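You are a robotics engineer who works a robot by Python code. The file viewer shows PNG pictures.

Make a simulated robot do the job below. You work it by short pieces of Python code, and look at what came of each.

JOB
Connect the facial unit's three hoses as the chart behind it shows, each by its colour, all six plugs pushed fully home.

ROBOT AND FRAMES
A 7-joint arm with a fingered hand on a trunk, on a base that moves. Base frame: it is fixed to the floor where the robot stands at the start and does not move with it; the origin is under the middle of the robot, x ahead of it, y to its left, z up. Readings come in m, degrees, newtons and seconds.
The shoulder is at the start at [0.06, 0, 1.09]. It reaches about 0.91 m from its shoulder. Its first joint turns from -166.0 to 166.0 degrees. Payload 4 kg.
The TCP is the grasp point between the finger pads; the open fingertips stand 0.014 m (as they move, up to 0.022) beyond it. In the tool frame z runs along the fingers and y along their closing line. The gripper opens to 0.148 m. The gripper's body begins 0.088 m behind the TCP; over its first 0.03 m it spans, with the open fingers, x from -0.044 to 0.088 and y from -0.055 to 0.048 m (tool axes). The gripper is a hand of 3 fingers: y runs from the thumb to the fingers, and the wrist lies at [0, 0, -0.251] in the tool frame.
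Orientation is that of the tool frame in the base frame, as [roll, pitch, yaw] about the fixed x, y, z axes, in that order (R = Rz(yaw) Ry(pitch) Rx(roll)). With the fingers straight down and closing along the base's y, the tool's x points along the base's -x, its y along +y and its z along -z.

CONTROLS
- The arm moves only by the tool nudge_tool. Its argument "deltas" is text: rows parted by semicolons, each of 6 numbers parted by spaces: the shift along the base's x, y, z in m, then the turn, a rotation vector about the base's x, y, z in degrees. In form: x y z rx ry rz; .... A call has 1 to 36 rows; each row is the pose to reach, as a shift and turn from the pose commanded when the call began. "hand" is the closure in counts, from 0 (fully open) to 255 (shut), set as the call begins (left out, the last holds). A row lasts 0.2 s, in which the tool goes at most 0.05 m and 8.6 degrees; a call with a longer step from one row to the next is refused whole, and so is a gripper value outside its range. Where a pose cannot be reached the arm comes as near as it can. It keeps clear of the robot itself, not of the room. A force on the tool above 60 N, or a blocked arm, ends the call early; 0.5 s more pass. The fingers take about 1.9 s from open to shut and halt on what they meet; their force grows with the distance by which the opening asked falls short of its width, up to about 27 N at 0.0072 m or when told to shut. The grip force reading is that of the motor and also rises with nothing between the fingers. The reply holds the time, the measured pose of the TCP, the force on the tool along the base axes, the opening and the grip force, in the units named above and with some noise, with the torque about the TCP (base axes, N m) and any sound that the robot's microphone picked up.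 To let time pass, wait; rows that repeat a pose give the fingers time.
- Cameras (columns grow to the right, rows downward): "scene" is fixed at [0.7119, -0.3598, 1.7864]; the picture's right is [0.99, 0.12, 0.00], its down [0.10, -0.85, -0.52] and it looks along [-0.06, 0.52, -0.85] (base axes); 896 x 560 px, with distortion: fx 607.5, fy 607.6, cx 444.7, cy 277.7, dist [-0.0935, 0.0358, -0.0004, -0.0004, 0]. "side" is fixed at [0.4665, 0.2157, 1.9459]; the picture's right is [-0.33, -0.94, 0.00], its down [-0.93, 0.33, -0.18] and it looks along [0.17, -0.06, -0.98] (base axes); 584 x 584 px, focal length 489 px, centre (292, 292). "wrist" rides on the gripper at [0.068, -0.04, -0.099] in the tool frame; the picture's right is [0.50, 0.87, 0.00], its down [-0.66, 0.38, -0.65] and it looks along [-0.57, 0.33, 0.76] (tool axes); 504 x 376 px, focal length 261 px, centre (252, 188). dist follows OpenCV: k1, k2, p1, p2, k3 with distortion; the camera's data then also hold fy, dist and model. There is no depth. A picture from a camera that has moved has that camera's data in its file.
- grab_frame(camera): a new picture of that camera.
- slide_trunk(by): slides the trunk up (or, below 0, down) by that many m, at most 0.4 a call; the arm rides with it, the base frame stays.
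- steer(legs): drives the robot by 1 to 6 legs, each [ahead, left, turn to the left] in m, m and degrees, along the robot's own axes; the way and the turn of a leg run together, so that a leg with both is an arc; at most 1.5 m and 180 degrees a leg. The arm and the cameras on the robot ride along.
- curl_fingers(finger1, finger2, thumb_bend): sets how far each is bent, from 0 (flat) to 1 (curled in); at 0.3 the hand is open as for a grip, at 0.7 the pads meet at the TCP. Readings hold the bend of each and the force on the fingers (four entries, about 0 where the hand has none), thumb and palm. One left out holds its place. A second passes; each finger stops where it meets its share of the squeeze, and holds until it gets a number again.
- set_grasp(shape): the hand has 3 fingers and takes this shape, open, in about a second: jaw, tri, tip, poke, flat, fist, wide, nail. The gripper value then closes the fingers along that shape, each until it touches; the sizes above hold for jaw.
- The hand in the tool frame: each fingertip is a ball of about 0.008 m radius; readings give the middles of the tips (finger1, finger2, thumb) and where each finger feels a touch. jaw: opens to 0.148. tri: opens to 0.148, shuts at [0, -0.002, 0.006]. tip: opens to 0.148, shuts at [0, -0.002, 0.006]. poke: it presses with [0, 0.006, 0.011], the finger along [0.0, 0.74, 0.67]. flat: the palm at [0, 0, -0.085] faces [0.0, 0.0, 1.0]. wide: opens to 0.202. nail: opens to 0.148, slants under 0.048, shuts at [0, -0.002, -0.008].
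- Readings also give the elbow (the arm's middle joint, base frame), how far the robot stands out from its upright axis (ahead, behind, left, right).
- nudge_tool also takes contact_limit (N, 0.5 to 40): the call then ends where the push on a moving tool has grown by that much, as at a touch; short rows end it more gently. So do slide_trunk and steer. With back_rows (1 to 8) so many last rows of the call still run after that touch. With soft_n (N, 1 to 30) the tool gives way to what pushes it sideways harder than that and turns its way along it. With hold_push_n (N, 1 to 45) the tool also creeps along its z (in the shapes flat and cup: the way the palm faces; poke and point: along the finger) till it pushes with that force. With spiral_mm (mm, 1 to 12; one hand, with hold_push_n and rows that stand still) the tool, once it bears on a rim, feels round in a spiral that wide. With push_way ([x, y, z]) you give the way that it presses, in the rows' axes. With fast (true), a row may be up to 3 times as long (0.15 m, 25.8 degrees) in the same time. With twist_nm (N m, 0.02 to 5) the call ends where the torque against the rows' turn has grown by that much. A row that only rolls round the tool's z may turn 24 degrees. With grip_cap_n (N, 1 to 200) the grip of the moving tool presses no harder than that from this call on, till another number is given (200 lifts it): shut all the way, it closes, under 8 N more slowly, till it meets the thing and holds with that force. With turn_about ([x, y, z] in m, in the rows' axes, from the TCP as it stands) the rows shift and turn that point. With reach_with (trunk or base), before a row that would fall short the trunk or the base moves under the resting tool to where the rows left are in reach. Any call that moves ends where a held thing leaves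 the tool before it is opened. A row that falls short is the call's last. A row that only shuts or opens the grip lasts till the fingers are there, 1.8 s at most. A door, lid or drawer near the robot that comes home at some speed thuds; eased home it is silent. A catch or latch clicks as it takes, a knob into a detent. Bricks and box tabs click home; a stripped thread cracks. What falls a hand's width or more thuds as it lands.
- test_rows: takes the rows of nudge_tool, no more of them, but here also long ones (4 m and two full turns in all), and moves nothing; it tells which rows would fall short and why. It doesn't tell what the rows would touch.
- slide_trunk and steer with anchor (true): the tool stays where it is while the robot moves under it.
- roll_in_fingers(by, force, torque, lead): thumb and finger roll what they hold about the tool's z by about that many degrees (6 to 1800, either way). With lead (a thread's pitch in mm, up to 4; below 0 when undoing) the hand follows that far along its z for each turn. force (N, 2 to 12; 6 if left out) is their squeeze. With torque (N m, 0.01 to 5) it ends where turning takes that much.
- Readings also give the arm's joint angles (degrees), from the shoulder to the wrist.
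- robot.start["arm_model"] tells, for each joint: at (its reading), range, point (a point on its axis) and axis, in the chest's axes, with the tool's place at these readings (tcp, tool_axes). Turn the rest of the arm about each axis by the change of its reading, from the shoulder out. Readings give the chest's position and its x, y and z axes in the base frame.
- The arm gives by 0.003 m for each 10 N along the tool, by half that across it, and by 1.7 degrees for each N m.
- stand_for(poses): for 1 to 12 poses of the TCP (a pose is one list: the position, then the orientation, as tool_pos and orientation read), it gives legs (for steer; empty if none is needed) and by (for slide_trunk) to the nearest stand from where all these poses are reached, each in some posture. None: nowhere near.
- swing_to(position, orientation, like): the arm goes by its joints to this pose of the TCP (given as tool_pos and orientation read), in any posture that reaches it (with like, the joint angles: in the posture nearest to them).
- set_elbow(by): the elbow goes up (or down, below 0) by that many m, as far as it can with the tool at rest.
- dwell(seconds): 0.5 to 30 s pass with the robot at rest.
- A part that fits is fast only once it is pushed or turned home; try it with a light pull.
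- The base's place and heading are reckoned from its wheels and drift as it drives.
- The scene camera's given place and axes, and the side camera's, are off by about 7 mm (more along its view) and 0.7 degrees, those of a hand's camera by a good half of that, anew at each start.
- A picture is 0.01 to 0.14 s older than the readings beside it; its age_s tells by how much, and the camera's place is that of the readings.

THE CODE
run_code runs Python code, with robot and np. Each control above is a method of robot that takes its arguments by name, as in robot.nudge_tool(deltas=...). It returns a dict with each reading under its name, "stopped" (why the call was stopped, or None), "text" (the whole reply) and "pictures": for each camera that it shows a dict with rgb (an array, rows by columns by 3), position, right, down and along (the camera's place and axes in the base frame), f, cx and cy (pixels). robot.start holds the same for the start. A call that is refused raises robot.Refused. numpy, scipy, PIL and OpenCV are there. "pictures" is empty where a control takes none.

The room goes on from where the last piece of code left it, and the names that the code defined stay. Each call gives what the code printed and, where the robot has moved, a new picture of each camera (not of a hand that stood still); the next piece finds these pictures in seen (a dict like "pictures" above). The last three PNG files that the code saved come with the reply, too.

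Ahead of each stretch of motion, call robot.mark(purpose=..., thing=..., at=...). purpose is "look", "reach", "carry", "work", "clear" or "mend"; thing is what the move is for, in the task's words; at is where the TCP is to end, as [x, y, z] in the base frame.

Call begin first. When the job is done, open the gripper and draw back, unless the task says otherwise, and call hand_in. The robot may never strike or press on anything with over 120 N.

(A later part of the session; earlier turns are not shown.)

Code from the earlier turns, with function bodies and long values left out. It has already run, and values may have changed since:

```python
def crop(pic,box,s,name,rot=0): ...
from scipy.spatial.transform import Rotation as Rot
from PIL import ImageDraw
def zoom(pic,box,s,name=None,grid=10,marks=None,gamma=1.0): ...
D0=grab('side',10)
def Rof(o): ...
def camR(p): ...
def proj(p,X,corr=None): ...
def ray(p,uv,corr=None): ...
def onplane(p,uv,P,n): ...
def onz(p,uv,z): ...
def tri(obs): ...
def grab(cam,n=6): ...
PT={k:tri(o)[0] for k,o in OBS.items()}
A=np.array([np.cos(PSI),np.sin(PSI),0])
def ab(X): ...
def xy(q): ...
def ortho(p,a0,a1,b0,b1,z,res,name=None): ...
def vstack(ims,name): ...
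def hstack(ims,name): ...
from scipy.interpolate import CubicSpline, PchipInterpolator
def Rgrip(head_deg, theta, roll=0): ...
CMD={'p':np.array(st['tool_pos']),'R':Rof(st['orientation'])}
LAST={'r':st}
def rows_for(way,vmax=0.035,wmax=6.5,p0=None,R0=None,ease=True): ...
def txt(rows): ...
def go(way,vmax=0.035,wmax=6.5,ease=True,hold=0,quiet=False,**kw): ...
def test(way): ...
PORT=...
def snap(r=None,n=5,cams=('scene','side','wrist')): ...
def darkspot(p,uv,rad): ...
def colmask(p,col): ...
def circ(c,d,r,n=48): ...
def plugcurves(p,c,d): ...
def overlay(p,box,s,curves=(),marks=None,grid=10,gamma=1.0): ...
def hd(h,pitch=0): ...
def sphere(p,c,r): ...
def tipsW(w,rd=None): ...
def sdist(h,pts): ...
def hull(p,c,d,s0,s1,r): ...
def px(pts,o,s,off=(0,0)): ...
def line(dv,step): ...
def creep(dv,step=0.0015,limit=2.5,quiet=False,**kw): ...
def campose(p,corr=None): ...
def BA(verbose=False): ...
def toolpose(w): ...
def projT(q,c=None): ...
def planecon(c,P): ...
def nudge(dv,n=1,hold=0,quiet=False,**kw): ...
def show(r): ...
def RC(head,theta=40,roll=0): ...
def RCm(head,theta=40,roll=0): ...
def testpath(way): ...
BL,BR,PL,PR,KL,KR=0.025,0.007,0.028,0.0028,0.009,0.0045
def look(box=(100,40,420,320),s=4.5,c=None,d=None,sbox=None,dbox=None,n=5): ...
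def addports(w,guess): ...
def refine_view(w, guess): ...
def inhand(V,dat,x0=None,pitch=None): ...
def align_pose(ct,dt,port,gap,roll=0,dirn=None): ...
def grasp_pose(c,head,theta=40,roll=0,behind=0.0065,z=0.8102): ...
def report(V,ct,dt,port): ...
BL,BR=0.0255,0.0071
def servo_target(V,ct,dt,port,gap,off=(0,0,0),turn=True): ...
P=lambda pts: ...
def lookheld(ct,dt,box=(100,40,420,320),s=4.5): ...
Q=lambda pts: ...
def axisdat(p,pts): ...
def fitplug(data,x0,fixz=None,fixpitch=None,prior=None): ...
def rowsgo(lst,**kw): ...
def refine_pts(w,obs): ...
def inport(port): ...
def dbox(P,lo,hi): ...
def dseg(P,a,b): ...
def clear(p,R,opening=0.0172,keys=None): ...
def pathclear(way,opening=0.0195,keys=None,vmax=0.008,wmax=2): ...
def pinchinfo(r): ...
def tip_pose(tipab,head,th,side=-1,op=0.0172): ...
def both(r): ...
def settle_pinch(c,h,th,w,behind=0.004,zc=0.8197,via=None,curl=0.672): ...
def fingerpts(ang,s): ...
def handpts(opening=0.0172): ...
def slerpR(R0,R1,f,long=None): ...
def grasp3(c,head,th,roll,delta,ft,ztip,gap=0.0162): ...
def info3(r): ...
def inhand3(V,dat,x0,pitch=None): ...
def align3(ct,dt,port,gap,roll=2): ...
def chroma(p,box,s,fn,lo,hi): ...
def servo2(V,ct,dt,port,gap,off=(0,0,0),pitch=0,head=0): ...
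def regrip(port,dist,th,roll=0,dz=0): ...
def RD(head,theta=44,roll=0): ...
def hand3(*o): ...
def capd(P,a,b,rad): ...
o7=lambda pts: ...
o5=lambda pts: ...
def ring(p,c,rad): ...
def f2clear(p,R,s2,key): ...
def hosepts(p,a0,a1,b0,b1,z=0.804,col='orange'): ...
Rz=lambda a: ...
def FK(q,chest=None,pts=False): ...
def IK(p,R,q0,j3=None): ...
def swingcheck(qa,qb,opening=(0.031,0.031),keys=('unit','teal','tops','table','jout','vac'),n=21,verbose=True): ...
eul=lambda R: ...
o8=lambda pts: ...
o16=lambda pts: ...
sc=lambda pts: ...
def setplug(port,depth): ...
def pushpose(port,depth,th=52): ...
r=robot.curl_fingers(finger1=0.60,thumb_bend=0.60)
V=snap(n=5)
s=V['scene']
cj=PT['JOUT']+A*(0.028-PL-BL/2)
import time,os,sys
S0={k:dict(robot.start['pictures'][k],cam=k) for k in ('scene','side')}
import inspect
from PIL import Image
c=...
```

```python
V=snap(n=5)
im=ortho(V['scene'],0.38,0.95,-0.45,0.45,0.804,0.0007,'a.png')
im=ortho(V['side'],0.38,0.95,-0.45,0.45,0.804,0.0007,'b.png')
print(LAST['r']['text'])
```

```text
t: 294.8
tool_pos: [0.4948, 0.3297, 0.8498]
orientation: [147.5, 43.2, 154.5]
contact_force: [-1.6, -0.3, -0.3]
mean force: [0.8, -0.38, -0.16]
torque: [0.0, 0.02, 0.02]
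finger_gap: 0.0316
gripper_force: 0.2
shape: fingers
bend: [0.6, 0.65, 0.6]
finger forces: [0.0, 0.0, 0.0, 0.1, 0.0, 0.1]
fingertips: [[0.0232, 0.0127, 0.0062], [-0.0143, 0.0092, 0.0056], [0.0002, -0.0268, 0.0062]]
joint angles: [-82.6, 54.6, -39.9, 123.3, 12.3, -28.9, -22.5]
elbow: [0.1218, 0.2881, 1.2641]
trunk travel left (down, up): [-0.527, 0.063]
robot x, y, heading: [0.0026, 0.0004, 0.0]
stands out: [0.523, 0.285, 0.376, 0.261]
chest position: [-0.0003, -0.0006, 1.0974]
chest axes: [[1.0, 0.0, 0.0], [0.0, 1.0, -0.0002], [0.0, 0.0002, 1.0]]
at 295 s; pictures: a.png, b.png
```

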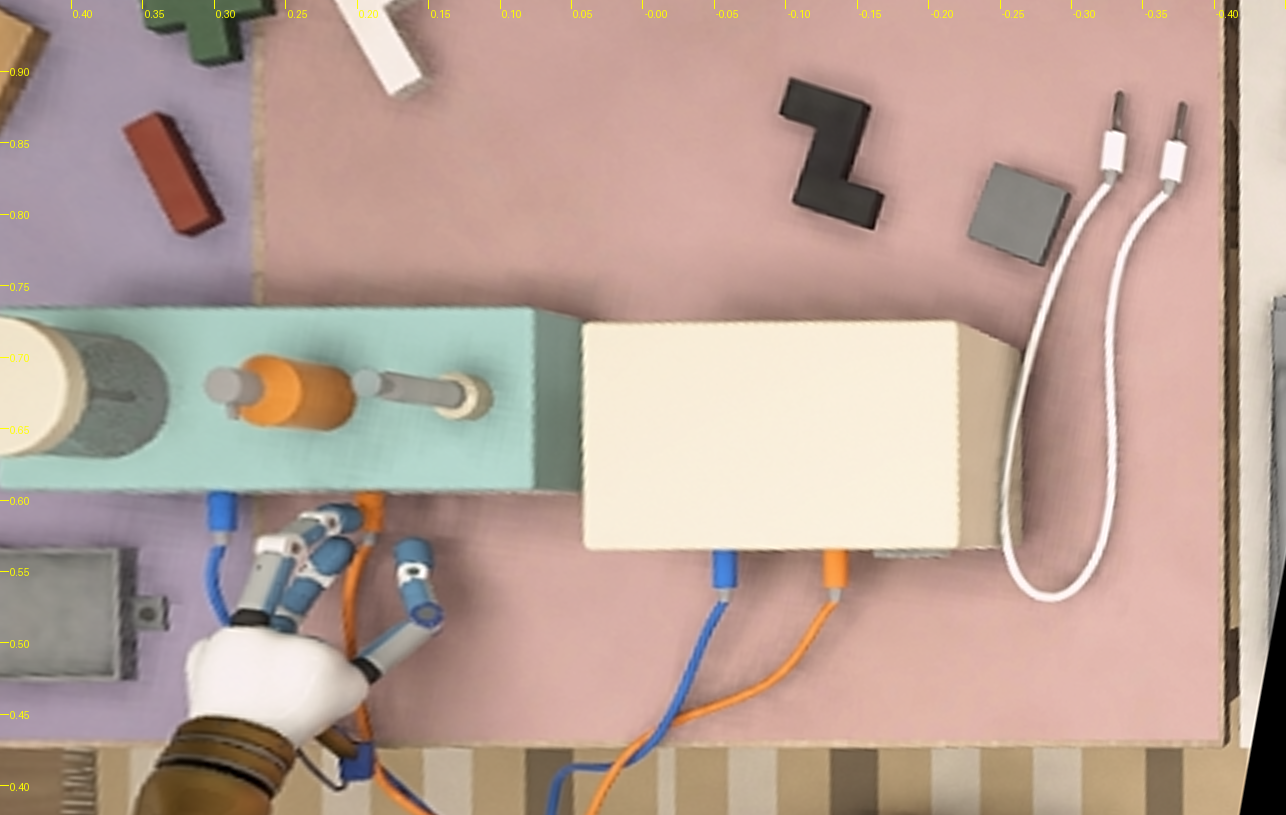

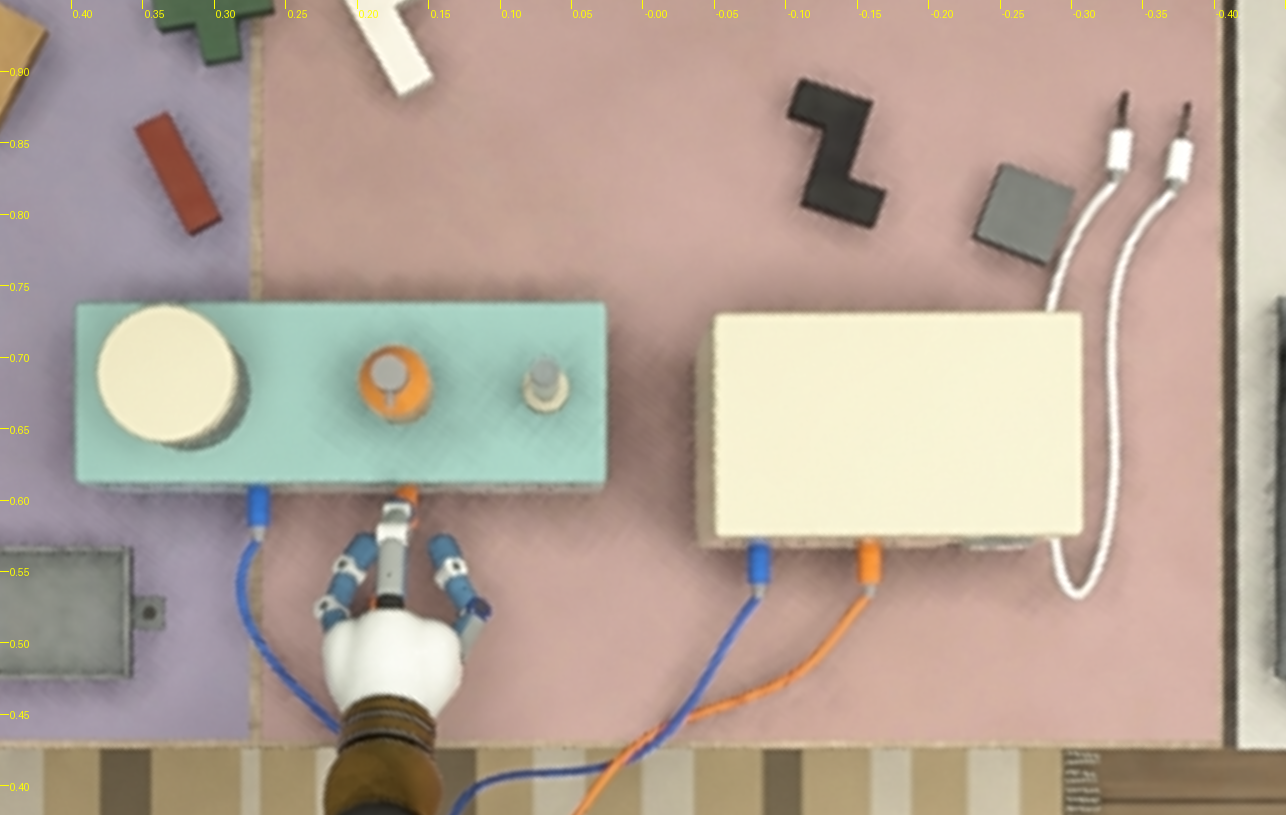

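```python
print(type(S0), S0.keys() if isinstance(S0,dict) else None, type(D0))
ortho(S0,0.30,1.0,-0.45,0.45,0.804,0.0007,'a.png');
ortho(D0,0.30,1.0,-0.45,0.45,0.804,0.0007,'b.png');
```

```text
<class 'dict'> dict_keys(['scene', 'side']) <class 'dict'>
Traceback (most recent call last):
  File "code187", line 2, in <module>
    ortho(S0,0.30,1.0,-0.45,0.45,0.804,0.0007,'a.png');
    ~~~~~^^^^^^^^^^^^^^^^^^^^^^^^^^^^^^^^^^^^^^^^^^^^^
  File "code5", line 18, in ortho
    uv=proj(p,xy(G)).astype(np.float32)
       ~~~~^^^^^^^^^
  File "code4", line 12, in proj
    C,R=campose(p,corr)
        ~~~~~~~^^^^^^^^
  File "code15", line 5, in campose
    cc=(corr or CORR); c=cc[p['cam']]
                            ~^^^^^^^
KeyError: 'cam'
at 295 s; pictures: none, as the robot has not moved
```

```python
print(D0.keys(), S0['scene'].keys())
ortho(S0['scene'],0.30,1.0,-0.45,0.45,0.804,0.0007,'a.png');
ortho(S0['side'],0.30,1.0,-0.45,0.45,0.804,0.0007,'b.png');
```

```text
dict_keys(['position', 'right', 'down', 'along', 'f', 'cx', 'cy', 'age_s', 'rgb', 'rgbf', 'r', 'cam']) dict_keys(['position', 'right', 'down', 'along', 'f', 'cx', 'cy', 'fy', 'dist', 'model', 'age_s', 'rgb', 'cam', 'rgbf'])
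at 295 s; pictures: a.png, b.png
```

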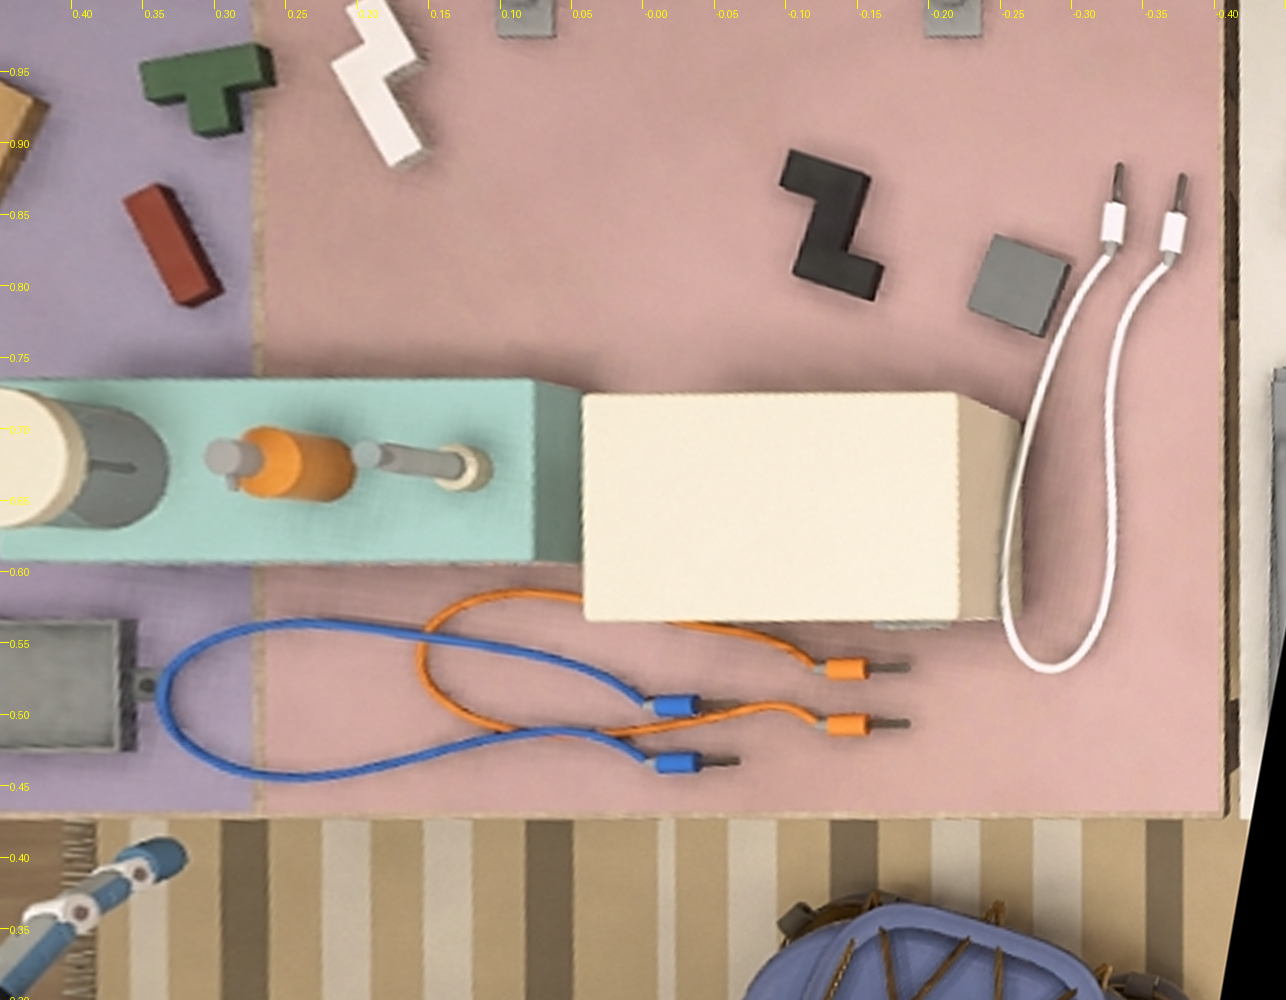

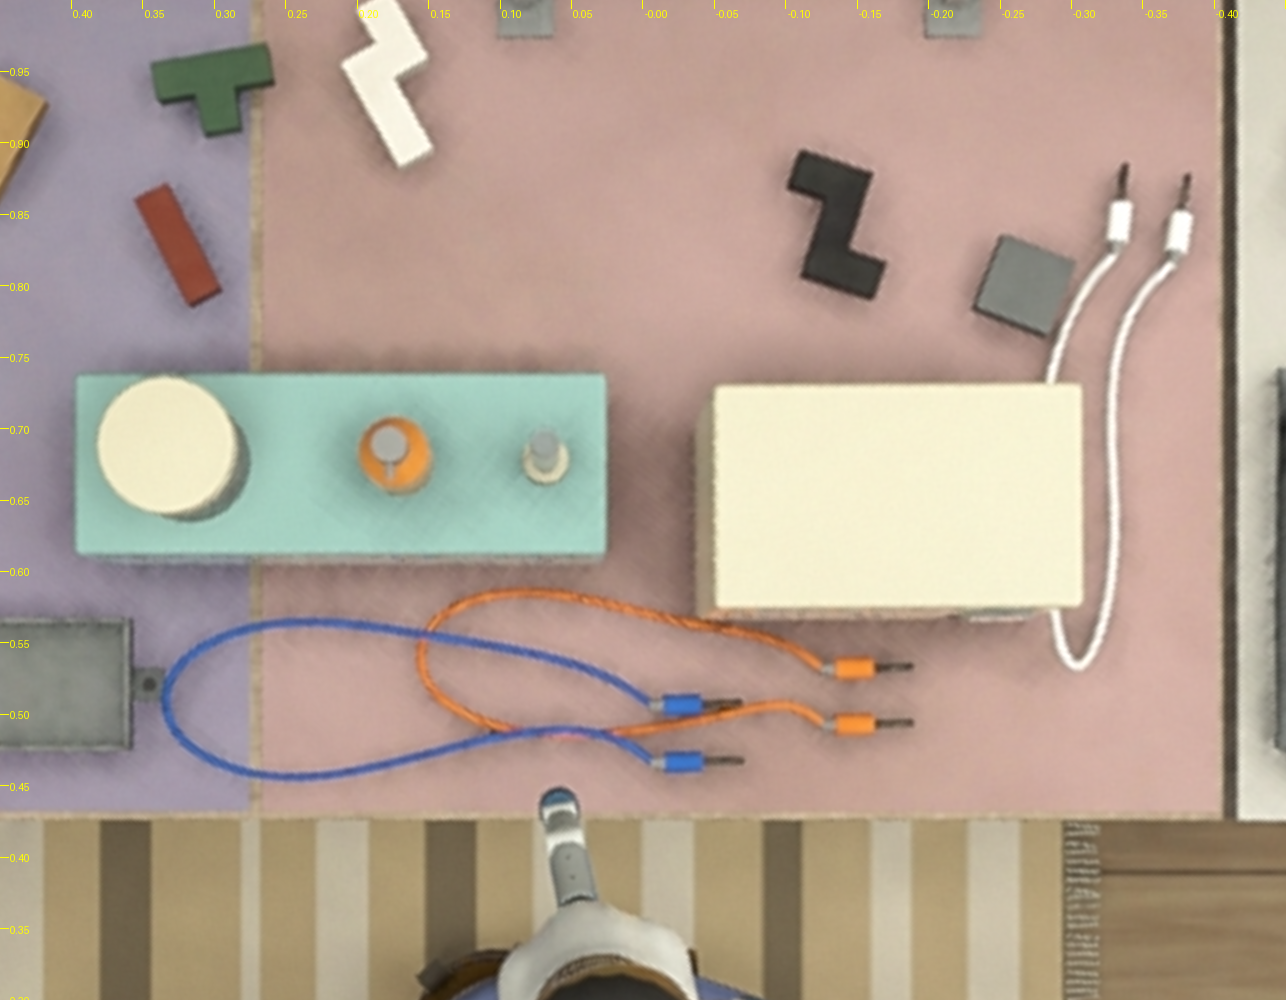

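```python
def skew(v):
    K=np.zeros(v.shape[:-1]+(3,3)); K[...,0,1]=-v[...,2];K[...,0,2]=v[...,1];K[...,1,0]=v[...,2];K[...,1,2]=-v[...,0];K[...,2,0]=-v[...,1];K[...,2,1]=v[...,0]; return K
def sdbox(Pn,lo,hi):
    c=(np.array(lo)+hi)/2; h=(np.array(hi)-lo)/2; q=np.abs(Pn-c)-h; s=np.sign(Pn-c); o=np.maximum(q,0); d=np.linalg.norm(o,axis=1)
    n=o*s/np.maximum(d,1e-12)[:,None]; ins=d==0; k=q.argmax(1); ni=np.eye(3)[k]*s
    return np.where(ins,q.max(1),d),np.where(ins[:,None],ni,n)
def sdcap(Pn,a,b,rad):
    a=np.array(a);b=np.array(b); t=np.clip((Pn-a)@(b-a)/((b-a)@(b-a)),0,1); v=Pn-a-t[:,None]*(b-a); d=np.linalg.norm(v,axis=1); return d-rad,v/np.maximum(d,1e-9)[:,None]
WORLD={'table':lambda p:sdbox(p,[0.431,-1.2,0.76],[1.1,0.8,0.801]),'unit':lambda p:sdbox(p,[0.5665,-0.264,0.7],[0.705,-0.038,0.933]),
 'teal':lambda p:sdbox(p,[0.605,0.029,0.7],[0.723,0.374,0.878]),'square':lambda p:sdbox(p,[0.772,-0.29,0.7],[0.828,-0.238,0.814]),
 'tray':lambda p:sdbox(p,[0.477,0.357,0.7],[0.567,0.6,0.812])}
for k in ('VAC','AIR','SPRAY','JOUT'):
    q=ab(PT[k]); WORLD[k]=(lambda q:(lambda p:sdcap(p,q-[0.028,0,0],q,0.0071)))(q)
class Rod:
    def __init__(s,pts,head,EI=5e-4,mp=0.2,mu=0.6,N=22,GJ=1.0):
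        pts=np.array(pts,float); d=np.r_[0,np.cumsum(np.linalg.norm(np.diff(pts,axis=0),axis=1))]; cs=CubicSpline(d,pts); u=np.linspace(0,d[-1],2000); C=cs(u)
        sl=np.r_[0,np.cumsum(np.linalg.norm(np.diff(C,axis=0),axis=1))]; X=np.c_[[np.interp(np.linspace(0,sl[-1],N+1),sl,C[:,i]) for i in range(2)]].T
        e=np.diff(X,axis=0); s.len=np.r_[0.022,np.linalg.norm(e,axis=1),0.022]; ang=np.r_[np.radians(head)+np.pi,np.arctan2(e[:,1],e[:,0]),np.radians(head)]
        s.R=Rot.from_rotvec(np.outer(ang,[0,0,1])).as_matrix(); s.Q=np.einsum('nji,njk->nik',s.R[:-1],s.R[1:])
        s.x0=np.r_[X[0],0.8082]-s.R[0][:,0]*0.022; s.M=N+2; l=s.len[1]; s.k=EI/l*np.array([GJ,1,1]); s.mu=mu; s.L=sl[-1]
        li=[];off=[];rad=[];w=[]
        for o,r_,ww in [(-0.038,0.0028,0.05),(-0.011,0.0071,0.5),(0.011,0.0071,0.45)]: li+=[0,s.M-1]; off+=[o,0.022-o]; rad+=[r_]*2; w+=[ww*mp]*2
        for i in range(1,N+1):
            for t in (0.17,0.5,0.83): li.append(i); off.append(t*l); rad.append(0.003); w.append(l/3)
        s.li=np.array(li); s.off=np.array(off); s.rad=np.array(rad); s.w=np.array(w); s.fix={}; s.world=dict(WORLD)
        s.Cf=np.where(np.arange(s.M)[None]<s.li[:,None],s.len[None],0)+(np.arange(s.M)[None]==s.li[:,None])*s.off[:,None]
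    def nodes(s): return s.x0+np.vstack([np.zeros(3),np.cumsum(s.R[:,:,0]*s.len[:,None],0)])
    def pts(s,x0=None,R=None):
        return (s.x0 if x0 is None else x0)+s.Cf@(s.R if R is None else R)[:,:,0]
    def energy(s,x0,R,Pp,fr,der=True):
        M=s.M; n=3+3*M; Pn=s.pts(x0,R); kc=2000.; E=(s.w*Pn[:,2]).sum(); gP=np.zeros_like(Pn); gP[:,2]=s.w; HP=np.zeros((len(Pn),3,3)); con=[]
        for k,f in s.world.items():
            d,nn=f(Pn); pen=np.maximum(s.rad-d,0); i=np.nonzero(pen)[0]
            if len(i): E+=kc/2*(pen**2).sum(); gP[i]-=kc*pen[i,None]*nn[i]; HP[i]+=kc*nn[i,:,None]*nn[i,None,:]; con.append((i,nn[i],kc*pen[i]))
        D=Pn-Pp
        for i,nn,Nf in fr:
            T=np.eye(3)-nn[:,:,None]*nn[:,None,:]; v=np.einsum('nij,nj->ni',T,D[i]); m=np.sqrt((v*v).sum(1)+(2e-5)**2); E+=(s.mu*Nf*m).sum(); gP[i]+=(s.mu*Nf/m)[:,None]*v; HP[i]+=(s.mu*Nf/m)[:,None,None]*T
        cv=0.15*s.w/0.01*s.visc; E+=0.5*(cv*(D*D).sum(1)).sum(); gP+=cv[:,None]*D; HP+=cv[:,None,None]*np.eye(3)
        ph=Rot.from_matrix(np.einsum('nji,nkj,nkl->nil',s.Q,R[:-1],R[1:])).as_rotvec(); E+=0.5*(s.k*ph*ph).sum()
        g=np.zeros(n); H=np.zeros((n,n))
        for i,(c,Rt) in s.fix.items():
            cf=np.r_[s.len[:-1],0.022] if i else np.zeros(M); e=x0+cf@R[:,:,0]-c; er=Rot.from_matrix(R[i]@Rt.T).as_rotvec(); E+=1e3/2*e@e+0.5*er@er
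            if der:
                J=np.hstack([np.eye(3),(-skew(R[:,:,0])*cf[:,None,None]).transpose(1,0,2).reshape(3,-1)]); g+=1e3*J.T@e; H+=1e3*J.T@J; g[3+3*i:6+3*i]+=er; H[3+3*i:6+3*i,3+3*i:6+3*i]+=np.eye(3)
        if not der: return E,con
        J=np.concatenate([np.tile(np.eye(3),(len(Pn),1,1)),(-skew(R[:,:,0])[None]*s.Cf[:,:,None,None]).transpose(0,2,1,3).reshape(len(Pn),3,-1)],2)
        Jf=J.reshape(-1,n); g+=Jf.T@gP.ravel(); H+=Jf.T@(HP@J).reshape(-1,n)
        Kp=skew(ph); Ji=(np.eye(3)+Kp/2+Kp@Kp/12)@R[1:].transpose(0,2,1)
        for i in range(M-1):
            t=Ji[i].T@(s.k*ph[i]); h=Ji[i].T@(s.k[:,None]*Ji[i]); a_,b_=slice(3+3*i,6+3*i),slice(6+3*i,9+3*i)
            g[a_]-=t; g[b_]+=t; H[a_,a_]+=h; H[b_,b_]+=h; H[a_,b_]-=h; H[b_,a_]-=h
        return E,con,g,H
    def step(s,it=8,visc=0.1):
        s.visc=visc; Pp=s.pts(); fr=getattr(s,'fr',[])
        for k in range(it):
            E,con,g,H=s.energy(s.x0,s.R,Pp,fr); dx=-np.linalg.solve(H+1e-5*np.eye(len(g)),g); t=min(1,0.25/np.abs(dx[3:]).max())
            for j in range(10):
                x0=s.x0+t*dx[:3]; R=Rot.from_rotvec(t*dx[3:].reshape(-1,3)).as_matrix()@s.R; E2,con2=s.energy(x0,R,Pp,fr,False)
                if E2<E: s.x0,s.R,con=x0,R,con2; break
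                t*=0.4
            if k%4==3: fr=[(i,nn,np.minimum(f,0.5)) for i,nn,f in con]
        s.fr=[(i,nn,np.minimum(f,0.5)) for i,nn,f in con]
    def plug(s,i):
        X=s.nodes(); c=X[0] if i==0 else X[-1]; d=-s.R[0][:,0] if i==0 else s.R[-1][:,0]
        return np.r_[c,np.degrees(np.arctan2(d[1],d[0])),np.degrees(np.arcsin(d[2]))]
    def hold(s,i,c,head,pitch=0,roll=0):
        R=Rot.from_euler('xyz',[roll,-pitch,head],degrees=True).as_matrix()
        if i==0: s.fix[0]=(np.array(c,float),R@np.diag([-1.,-1,1]))
        else: s.fix[s.M-1]=(np.array(c,float),R)
opx=np.array([(820,668),(790,647),(750,634),(700,625),(650,615),(600,603),(560,596),(520,594),(480,598),(450,610),(428,632),(420,660),(428,688),(455,712),(500,728),(550,735),(600,735),(650,729),(700,720),(750,709),(780,705),(800,709),(820,722)],float)
ORA=np.c_[1.0-opx[:,1]*0.0007,0.45-opx[:,0]*0.0007]
rod=Rod(ORA,-90); print(rod.L,rod.plug(0),rod.plug(1))
t0=time.time()
for i in range(10): rod.step()
print(time.time()-t0,rod.plug(0),rod.plug(1))
```

```text
0.6217967567825288 [  0.5324  -0.146    0.8082 -90.      -0.    ] [  0.4946  -0.146    0.8082 -90.       0.    ]
0.7552220821380615 [  0.5324  -0.146   -5.8585 -90.      -0.    ] [  0.4946  -0.146   -5.8585 -90.      -0.    ]
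at 295 s; pictures: none, as the robot has not moved
```

```python
import copy
def _step(s,it=8,visc=0.1):
    s.visc=visc; Pp=s.pts(); fr=getattr(s,'fr',[])
    for k in range(it):
        E,con,g,H=s.energy(s.x0,s.R,Pp,fr); dx=-np.linalg.solve(H+1e-5*np.eye(len(g)),g)
        dP=dx[:3]+s.Cf@np.cross(dx[3:].reshape(-1,3),s.R[:,:,0]); t=min(1,0.15/np.abs(dx[3:]).max(),0.005/np.linalg.norm(dP,axis=1).max()); P0_=s.pts()
        for j in range(8):
            x0=s.x0+t*dx[:3]; R=Rot.from_rotvec(t*dx[3:].reshape(-1,3)).as_matrix()@s.R; E2,con2=s.energy(x0,R,Pp,fr,False)
            if E2<E: s.x0,s.R,con=x0,R,con2; break
            t*=0.35
        if k%4==3: fr=[(i,nn,np.minimum(f,0.3)) for i,nn,f in con]
    s.fr=[(i,nn,np.minimum(f,0.3)) for i,nn,f in con]
Rod.step=_step
rod=Rod(ORA,-90)
t0=time.time()
for i in range(10): rod.step()
print(time.time()-t0,rod.plug(0),rod.plug(1),sum(f.sum() for _,_,f in rod.fr),rod.w.sum())
# triangulate the white hose
def px2ab(p,a1=1.0): p=np.array(p,float); return np.c_[a1-p[:,1]*0.0007,0.45-p[:,0]*0.0007]
ws=px2ab([(1109,254),(1085,283),(1065,320),(1045,380),(1027,440),(1013,500),(1006,560),(1006,610),(1015,645),(1035,666),(1052,669),(1075,660),(1098,625),(1110,570),(1113,510),(1110,440),(1111,380),(1120,330),(1140,292),(1168,264)])
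wd=px2ab([(1114,254),(1090,283),(1070,318),(1052,375),(1057,615),(1063,648),(1077,666),(1093,650),(1105,610),(1113,560),(1116,500),(1113,440),(1114,380),(1123,330),(1143,292),(1172,264)])
Cs=ab(campose(S0['scene'])[0]); Cd=ab(campose(S0['side'])[0]); print(Cs,Cd)
for q in ws:
    best=None
    for z in np.arange(0.802,0.88,0.001):
        X=Cs+(np.r_[q,0.804]-Cs)*(z-Cs[2])/(0.804-Cs[2]); Y=(Cd+(X-Cd)*(0.804-Cd[2])/(z-Cd[2]))[:2]
        d=min(np.linalg.norm(Y-a_-np.clip((Y-a_)@(b_-a_)/((b_-a_)@(b_-a_)),0,1)*(b_-a_)) for a_,b_ in zip(wd[:-1],wd[1:]))
        if best is None or d<best[0]: best=(d,X)
    print(best[1].round(3),round(best[0]*1000,1))
```

```text
0.5492434501647949 [  0.5324  -0.146    0.808  -90.0227   0.0707] [  0.4946  -0.146    0.808  -89.9743   0.1524] 1.0179307982713761 1.017930807959135
[ 0.574  -0.5562  1.7857] [0.5067 0.0665 1.946 ]
[ 0.821 -0.328  0.81 ] 0.1
[ 0.801 -0.311  0.81 ] 0.1
[ 0.761 -0.315  0.877] 0.1
[ 0.733 -0.284  0.812] 0.3
[ 0.688 -0.278  0.835] 0.3
[ 0.646 -0.273  0.851] 0.3
[ 0.606 -0.271  0.86 ] 0.2
[ 0.573 -0.272  0.861] 0.2
[ 0.55  -0.276  0.857] 0.1
[ 0.536 -0.29   0.858] 0.1
[ 0.533 -0.294  0.833] 0.2
[ 0.538 -0.305  0.815] 0.1
[ 0.563 -0.319  0.807] 0.1
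[ 0.601 -0.327  0.806] 0.2
[ 0.643 -0.33   0.807] 0.0
[ 0.692 -0.328  0.808] 0.2
[ 0.733 -0.329  0.808] 0.2
[ 0.768 -0.335  0.808] 0.1
[ 0.795 -0.349  0.808] 0.1
[ 0.814 -0.369  0.809] 0.1
at 295 s; pictures: none, as the robot has not moved
```

```python
def place(pts,c_from,h_from,c_to,h_to,scale=1):
    t=np.radians(h_to-h_from); Rm_=np.array([[np.cos(t),-np.sin(t)],[np.sin(t),np.cos(t)]]); return (pts-c_from)@Rm_.T*scale+c_to
WH=place(ORA,(ORA[0]+ORA[-1])/2,-90,np.array([0.8175,-0.3495]),-7.5,1.04)
def white(EI,mp,mu,GJ=1.0):
    s=Rod(WH,-7.5,EI,mp,mu,GJ=GJ); s.world={'table':WORLD['table']}
    s.hold(0,[0.844,-0.331,0.8082],-6); s.hold(1,[0.837,-0.373,0.8082],-9); mu0=s.mu; s.mu=0.05
    for t in np.linspace(0,1,25):   # a wall that comes in, first as a ramp
        ang=np.radians(45+45*t); n=np.array([0,-np.sin(ang),np.cos(ang)]); o=np.array([0,-0.264+0.07*(1-t),0.80])
        s.world['w']=(lambda n,o:(lambda p:(np.where((p[:,0]<0.705)&(p[:,0]>0.5665),(p-o)@n,1.0),np.tile(n,(len(p),1)))))(n,o); s.step(4)
    s.world={k:v for k,v in WORLD.items()}; s.mu=mu0
    for i in range(3): s.step(4)
    s.fix={}
    for i in range(6): s.step()
    return s
def drawrods(lst,name,V=None):
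    res=0.001; im=Image.new('RGB',(950,600+300),(235,225,225)); d=ImageDraw.Draw(im); f=lambda a,b:((0.45-b)/res,(0.92-a)/res); g=lambda b,z:((0.45-b)/res,600+(1.0-z)/res*0.9)
    for a0,a1,b0,b1 in [(0.431,1,-0.405,0.5),(0.5665,0.705,-0.264,-0.038),(0.605,0.723,0.029,0.374),(0.772,0.828,-0.29,-0.238),(0.477,0.567,0.357,0.5)]: d.rectangle([f(a1,b1),f(a0,b0)],outline=(0,0,0))
    d.line([g(0.45,0.801),g(-0.5,0.801)],fill=(0,0,0)); d.rectangle([g(-0.038,0.933),g(-0.264,0.801)],outline=(0,0,0))
    for k in PORT: q=ab(PT[k]); d.line([f(q[0],q[1]),f(q[0]-0.026,q[1])],fill=(120,120,120),width=5)
    for i,X in enumerate(lst):
        col=tuple(int(255*v) for v in __import__('colorsys').hsv_to_rgb(i/len(lst)*0.8,1,0.8))
        d.line([f(*x[:2]) for x in X],fill=col,width=2); d.line([g(*x[1:]) for x in X],fill=col,width=2)
        for e,e2 in ((0,1),(-1,-2)):
            u=(X[e]-X[e2])/0.022; d.line([f(*(X[e]-u*0.013)[:2]),f(*(X[e]+u*0.013)[:2])],fill=col,width=9); d.line([f(*X[e][:2]),f(*(X[e]+u*0.04)[:2])],fill=col,width=4)
    im.save(name); return im
L=[]
for EI in (2.5e-4,5e-4,1e-3):
    s=white(EI,0.2,0.6); X=s.nodes(); print(EI,s.plug(0),s.plug(1),'zmax',X[:,2].max(),'apex',X[X[:,0].argmin()]); L.append(X)
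drawrods(L,'a.png');
```

```text
0.00025 [ 0.844  -0.331   0.808  -6.1187  0.0375] [ 0.837  -0.373   0.808  -9.0878  0.0734] zmax 0.8080419780205417 apex [ 0.5282 -0.3028  0.804 ]
0.0005 [ 0.844  -0.331   0.808  -5.9691  0.0661] [ 0.837  -0.373   0.808  -9.0352  0.1449] zmax 0.8080402668236674 apex [ 0.5284 -0.3043  0.804 ]
0.001 [ 0.844  -0.331   0.808  -5.5077  0.1208] [ 0.837  -0.3729  0.808  -8.3797  0.2711] zmax 0.8080372764325967 apex [ 0.5289 -0.3057  0.804 ]
at 295 s; pictures: a.png
```

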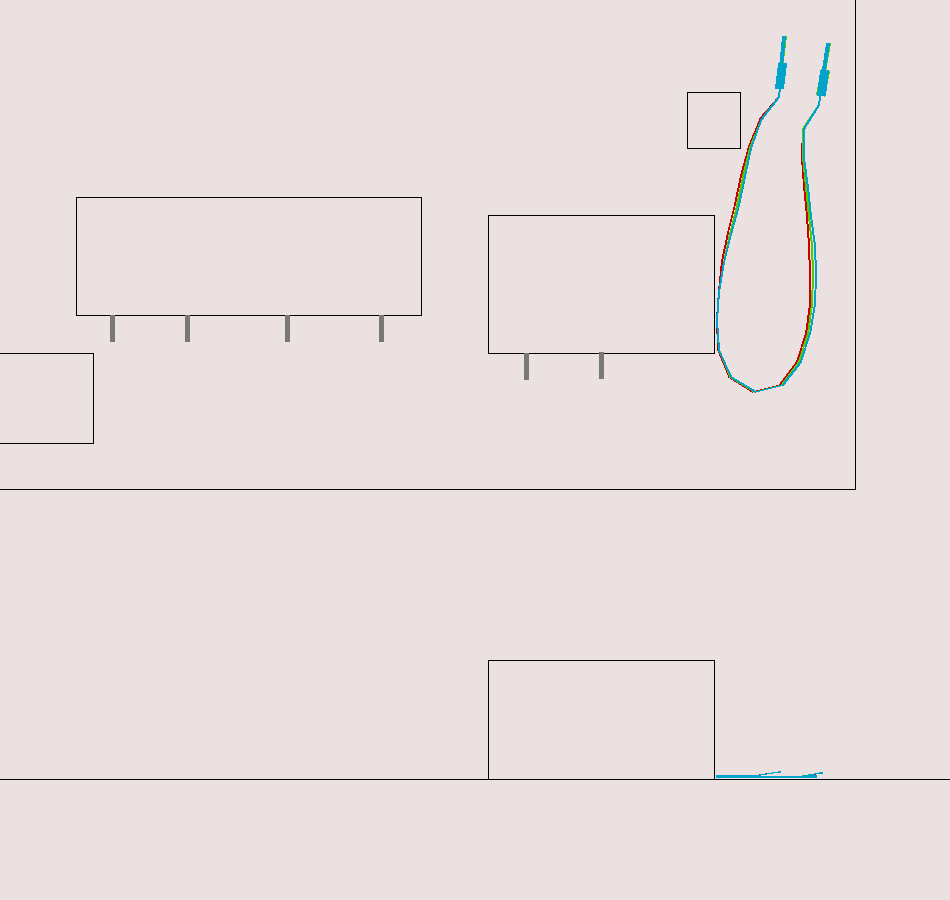

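```python
def carry(s,i,way,ds=0.008,rec=None,it=8):
    for c,h in way:
        c0,R0=s.fix[0 if i==0 else s.M-1]; d=R0[:,0]*(-1 if i==0 else 1); h0=np.degrees(np.arctan2(d[1],d[0])); c=np.array(c,float)
        n=int(max(np.linalg.norm(c-c0)/ds,abs(h-h0)/6))+1
        for t in np.linspace(0,1,n+1)[1:]:
            s.hold(i,c0+(c-c0)*t,h0+(h-h0)*t); s.step(it)
        if rec is not None: rec.append(s.nodes())
def inpos(k): return ab(PT[k])-[0.0128,0,0]
L=[]; t0=time.time()
for EI in (2.5e-4,5e-4,1e-3,2e-3):
    s=Rod(ORA,-90,EI,0.2,0.4); s.world={'table':WORLD['table']}
    s.hold(0,s.plug(0)[:3],-90); s.hold(1,s.plug(1)[:3],-90)
    carry(s,1,[(inpos('AIR'),0)]); carry(s,0,[((0.55,0.0,0.87),-20),(inpos('SPRAY'),0)])
    for i in range(5): s.step()
    L.append(s.nodes())
print(time.time()-t0)
drawrods(L,'a.png')
def drawon(p,lst,box,sc):
    im=Image.fromarray(np.clip(p['rgbf'],0,255).astype(np.uint8)).crop(box).resize((int((box[2]-box[0])*sc),int((box[3]-box[1])*sc)),Image.BICUBIC); d=ImageDraw.Draw(im)
    for i,X in enumerate(lst):
        col=tuple(int(255*v) for v in __import__('colorsys').hsv_to_rgb(i/len(lst)*0.8,1,0.9)); uv=(proj(p,xy(X))+0.5-box[:2])*sc; d.line([tuple(u) for u in uv],fill=col,width=1)
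    return im
hstack([drawon(V['scene'],L,(220,160,420,400),3.5),drawon(V['side'],L,(200,280,400,520),3.5)],'b.png');
```

```text
14.591415882110596
at 295 s; pictures: a.png, b.png
```

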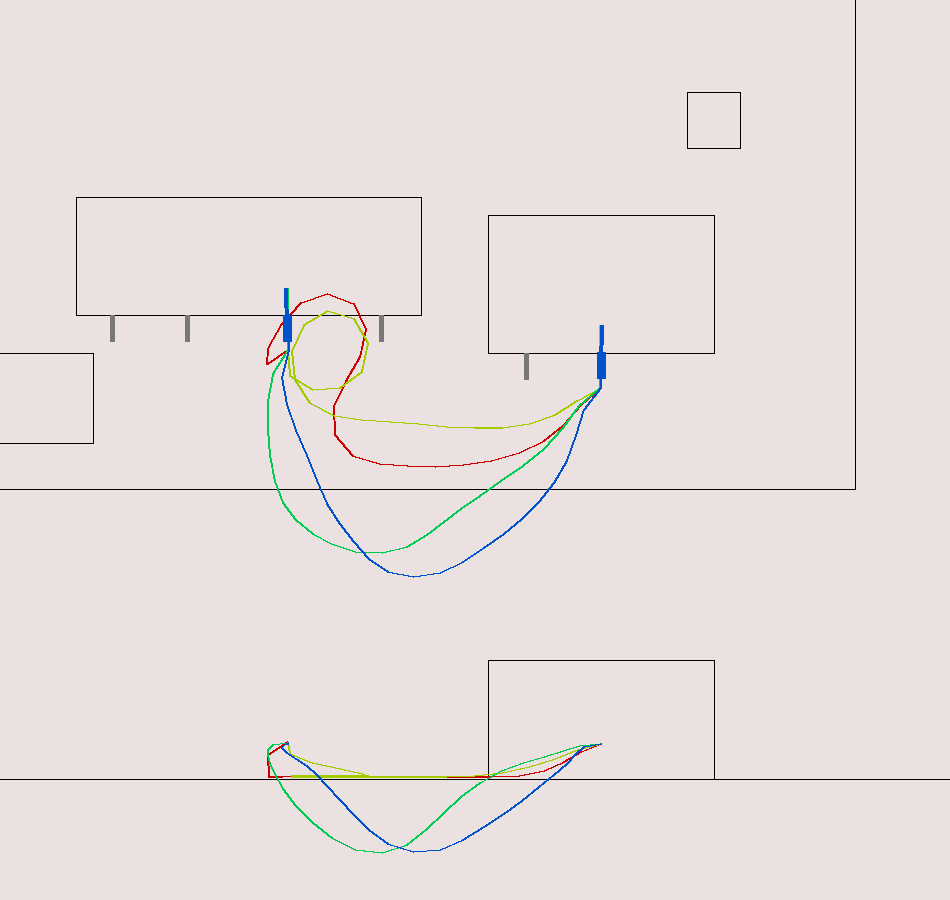

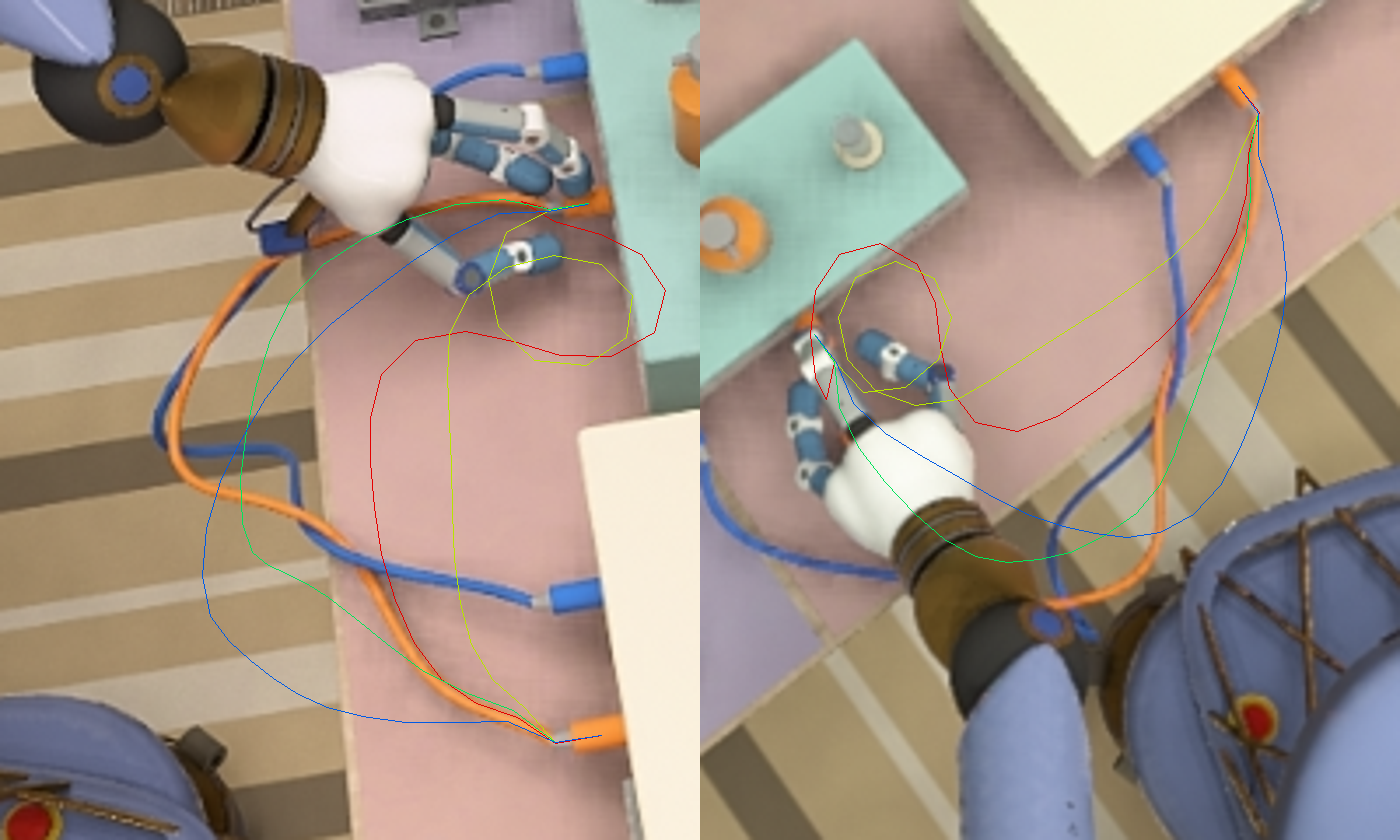

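```python
W3=np.array([[0.844,-0.331,0.8082],[0.822,-0.3287,0.8082],[0.801,-0.312,0.807],[0.775,-0.297,0.808],[0.733,-0.285,0.817],[0.688,-0.277,0.835],[0.646,-0.271,0.851],[0.606,-0.268,0.859],[0.573,-0.269,0.860],[0.549,-0.275,0.854],[0.535,-0.285,0.843],[0.533,-0.294,0.831],[0.539,-0.305,0.816],[0.563,-0.319,0.806],[0.601,-0.327,0.804],[0.643,-0.33,0.804],[0.692,-0.328,0.804],[0.733,-0.329,0.804],[0.768,-0.335,0.804],[0.795,-0.349,0.805],[0.815,-0.3696,0.8082],[0.837,-0.373,0.8082]])
dW=np.r_[0,np.cumsum(np.linalg.norm(np.diff(W3,axis=0),axis=1))]; print(dW[-1]-0.044)
def stepto(s,Pp,visc,it=8):
    s.visc=visc
    for k in range(it):
        E,con,g,H=s.energy(s.x0,s.R,Pp,[]); dx=-np.linalg.solve(H+1e-5*np.eye(len(g)),g)
        dP=dx[:3]+s.Cf@np.cross(dx[3:].reshape(-1,3),s.R[:,:,0]); t=min(1,0.15/np.abs(dx[3:]).max(),0.005/np.linalg.norm(dP,axis=1).max())
        for j in range(8):
            x0=s.x0+t*dx[:3]; R=Rot.from_rotvec(t*dx[3:].reshape(-1,3)).as_matrix()@s.R; E2,con2=s.energy(x0,R,Pp,[],False)
            if E2<E: s.x0,s.R,con=x0,R,con2; break
            t*=0.35
    s.fr=[(i,nn,np.minimum(f,0.3)) for i,nn,f in con]
def white(EI,mp,mu,GJ=1.0):
    s=Rod(WH,-7.5,EI,mp,mu,GJ=GJ); s.world={'table':WORLD['table']}
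    u=s.Cf.sum(1)/s.len.sum()*dW[-1]; Tg=np.c_[[np.interp(u,dW,W3[:,i]) for i in range(3)]].T
    Tg[0]=W3[0]+[0.038,-0.004,0]; Tg[1]=W3[-1]+[0.0375,-0.006,0]; Tg[2]=W3[0]+[0.011,-0.001,0]; Tg[3]=W3[-1]+[0.011,-0.0017,0]
    stepto(s,Tg,200,40); s.world=dict(WORLD); stepto(s,Tg,20,20); s.X0=s.nodes()
    for i in range(8): s.step(8,visc=3)
    return s
for EI in (7e-4,1.5e-3,3e-3):
    for mu in (0.3,0.6,1.0):
        s=white(EI,0.25,mu); 
        for i in range(10): s.step()
        X=s.nodes(); print(EI,mu,s.plug(0).round(3),s.plug(1).round(3),'zmax',X[:,2].max().round(3),s.X0[:,2].max().round(3),'apex',X[X[:,0].argmin()].round(3))
```

```text
0.6462265624071317
0.0007 0.3 [ 0.844 -0.33   0.808 -4.618  0.075] [  0.837  -0.373   0.808 -22.809   0.192] zmax 0.808 0.858 apex [ 0.528 -0.302  0.804]
0.0007 0.6 [ 0.844 -0.331  0.808 -4.863  0.287] [  0.837  -0.373   0.808 -21.629   0.279] zmax 0.831 0.858 apex [ 0.527 -0.294  0.819]
0.0007 1.0 [ 0.844 -0.331  0.808 -5.029  0.368] [  0.837  -0.373   0.808 -20.971   0.284] zmax 0.84 0.858 apex [ 0.529 -0.292  0.825]
0.0015 0.3 [ 0.844 -0.329  0.808  0.58   0.154] [  0.838  -0.371   0.808 -11.24    0.348] zmax 0.808 0.858 apex [ 0.528 -0.304  0.804]
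0.0015 0.6 [ 0.844 -0.329  0.809  1.631  4.639] [  0.838  -0.373   0.808 -21.6     0.342] zmax 0.84 0.858 apex [ 0.529 -0.296  0.827]
0.0015 1.0 [ 0.844 -0.329  0.809 -0.117  5.176] [  0.838  -0.373   0.808 -21.493   0.292] zmax 0.851 0.858 apex [ 0.53  -0.293  0.833]
0.003 0.3 [ 0.845 -0.329  0.808  0.942  0.274] [ 0.839 -0.369  0.808 -5.009  0.919] zmax 0.808 0.859 apex [ 0.529 -0.305  0.804]
0.003 0.6 [ 0.845 -0.33   0.808 -2.64   1.159] [  0.839  -0.372   0.808 -20.126   0.131] zmax 0.857 0.859 apex [ 0.531 -0.292  0.835]
0.003 1.0 [ 0.845 -0.33   0.808 -3.53   1.345] [  0.838  -0.372   0.808 -20.54    0.109] zmax 0.858 0.859 apex [ 0.531 -0.292  0.836]
at 295 s; pictures: none, as the robot has not moved
```

```python
BASE={}
for par in [(1.5e-3,0.25,1.0),(3e-3,0.25,0.6),(1e-3,0.15,0.7)]: BASE[par]=white(*par)
W_=ab(PT['WAND']); pre=np.array([W_[0]-0.053,W_[1],W_[2]])
ROUTES={'A':[((0.84,-0.331,0.86),-6),((0.78,-0.32,0.97),-6),((0.66,-0.24,1.02),-3),((0.55,-0.10,1.0),0),((0.53,0.02,0.92),0),((0.54,0.06,0.86),0),(pre,0),(inpos('WAND'),0)],
 'B':[((0.84,-0.331,0.86),-6),((0.74,-0.34,0.92),-6),((0.58,-0.33,0.93),-3),((0.50,-0.24,0.92),0),((0.50,-0.05,0.90),0),((0.53,0.06,0.86),0),(pre,0),(inpos('WAND'),0)],
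 'C':[((0.84,-0.331,0.86),-6),((0.80,-0.31,0.98),-6),((0.72,-0.15,1.05),-3),((0.60,-0.02,1.04),0),((0.53,0.04,0.95),0),((0.54,0.06,0.86),0),(pre,0),(inpos('WAND'),0)]}
def run(par,way):
    s=copy.deepcopy(BASE[par]); s.hold(0,s.plug(0)[:3],-6); rec=[s.nodes()]; carry(s,0,way,rec=rec)
    for i in range(4): s.step()
    rec.append(s.nodes()); return s,rec
t0=time.time(); ims=[]; par=(1.5e-3,0.25,1.0)
for k in 'ABC':
    s,rec=run(par,ROUTES[k]); print(k,s.plug(1).round(3),time.time()-t0); drawrods(rec,{'A':'a.png','B':'b.png','C':'c.png'}[k])
```

```text
A [  0.842  -0.352   0.808 -18.157   0.347] 7.684545516967773
B [  0.807  -0.348   0.808 -20.046   0.344] 16.366974115371704
C [  0.842  -0.352   0.81  -15.933  -8.888] 22.551485061645508
at 295 s; pictures: a.png, b.png, c.png
```

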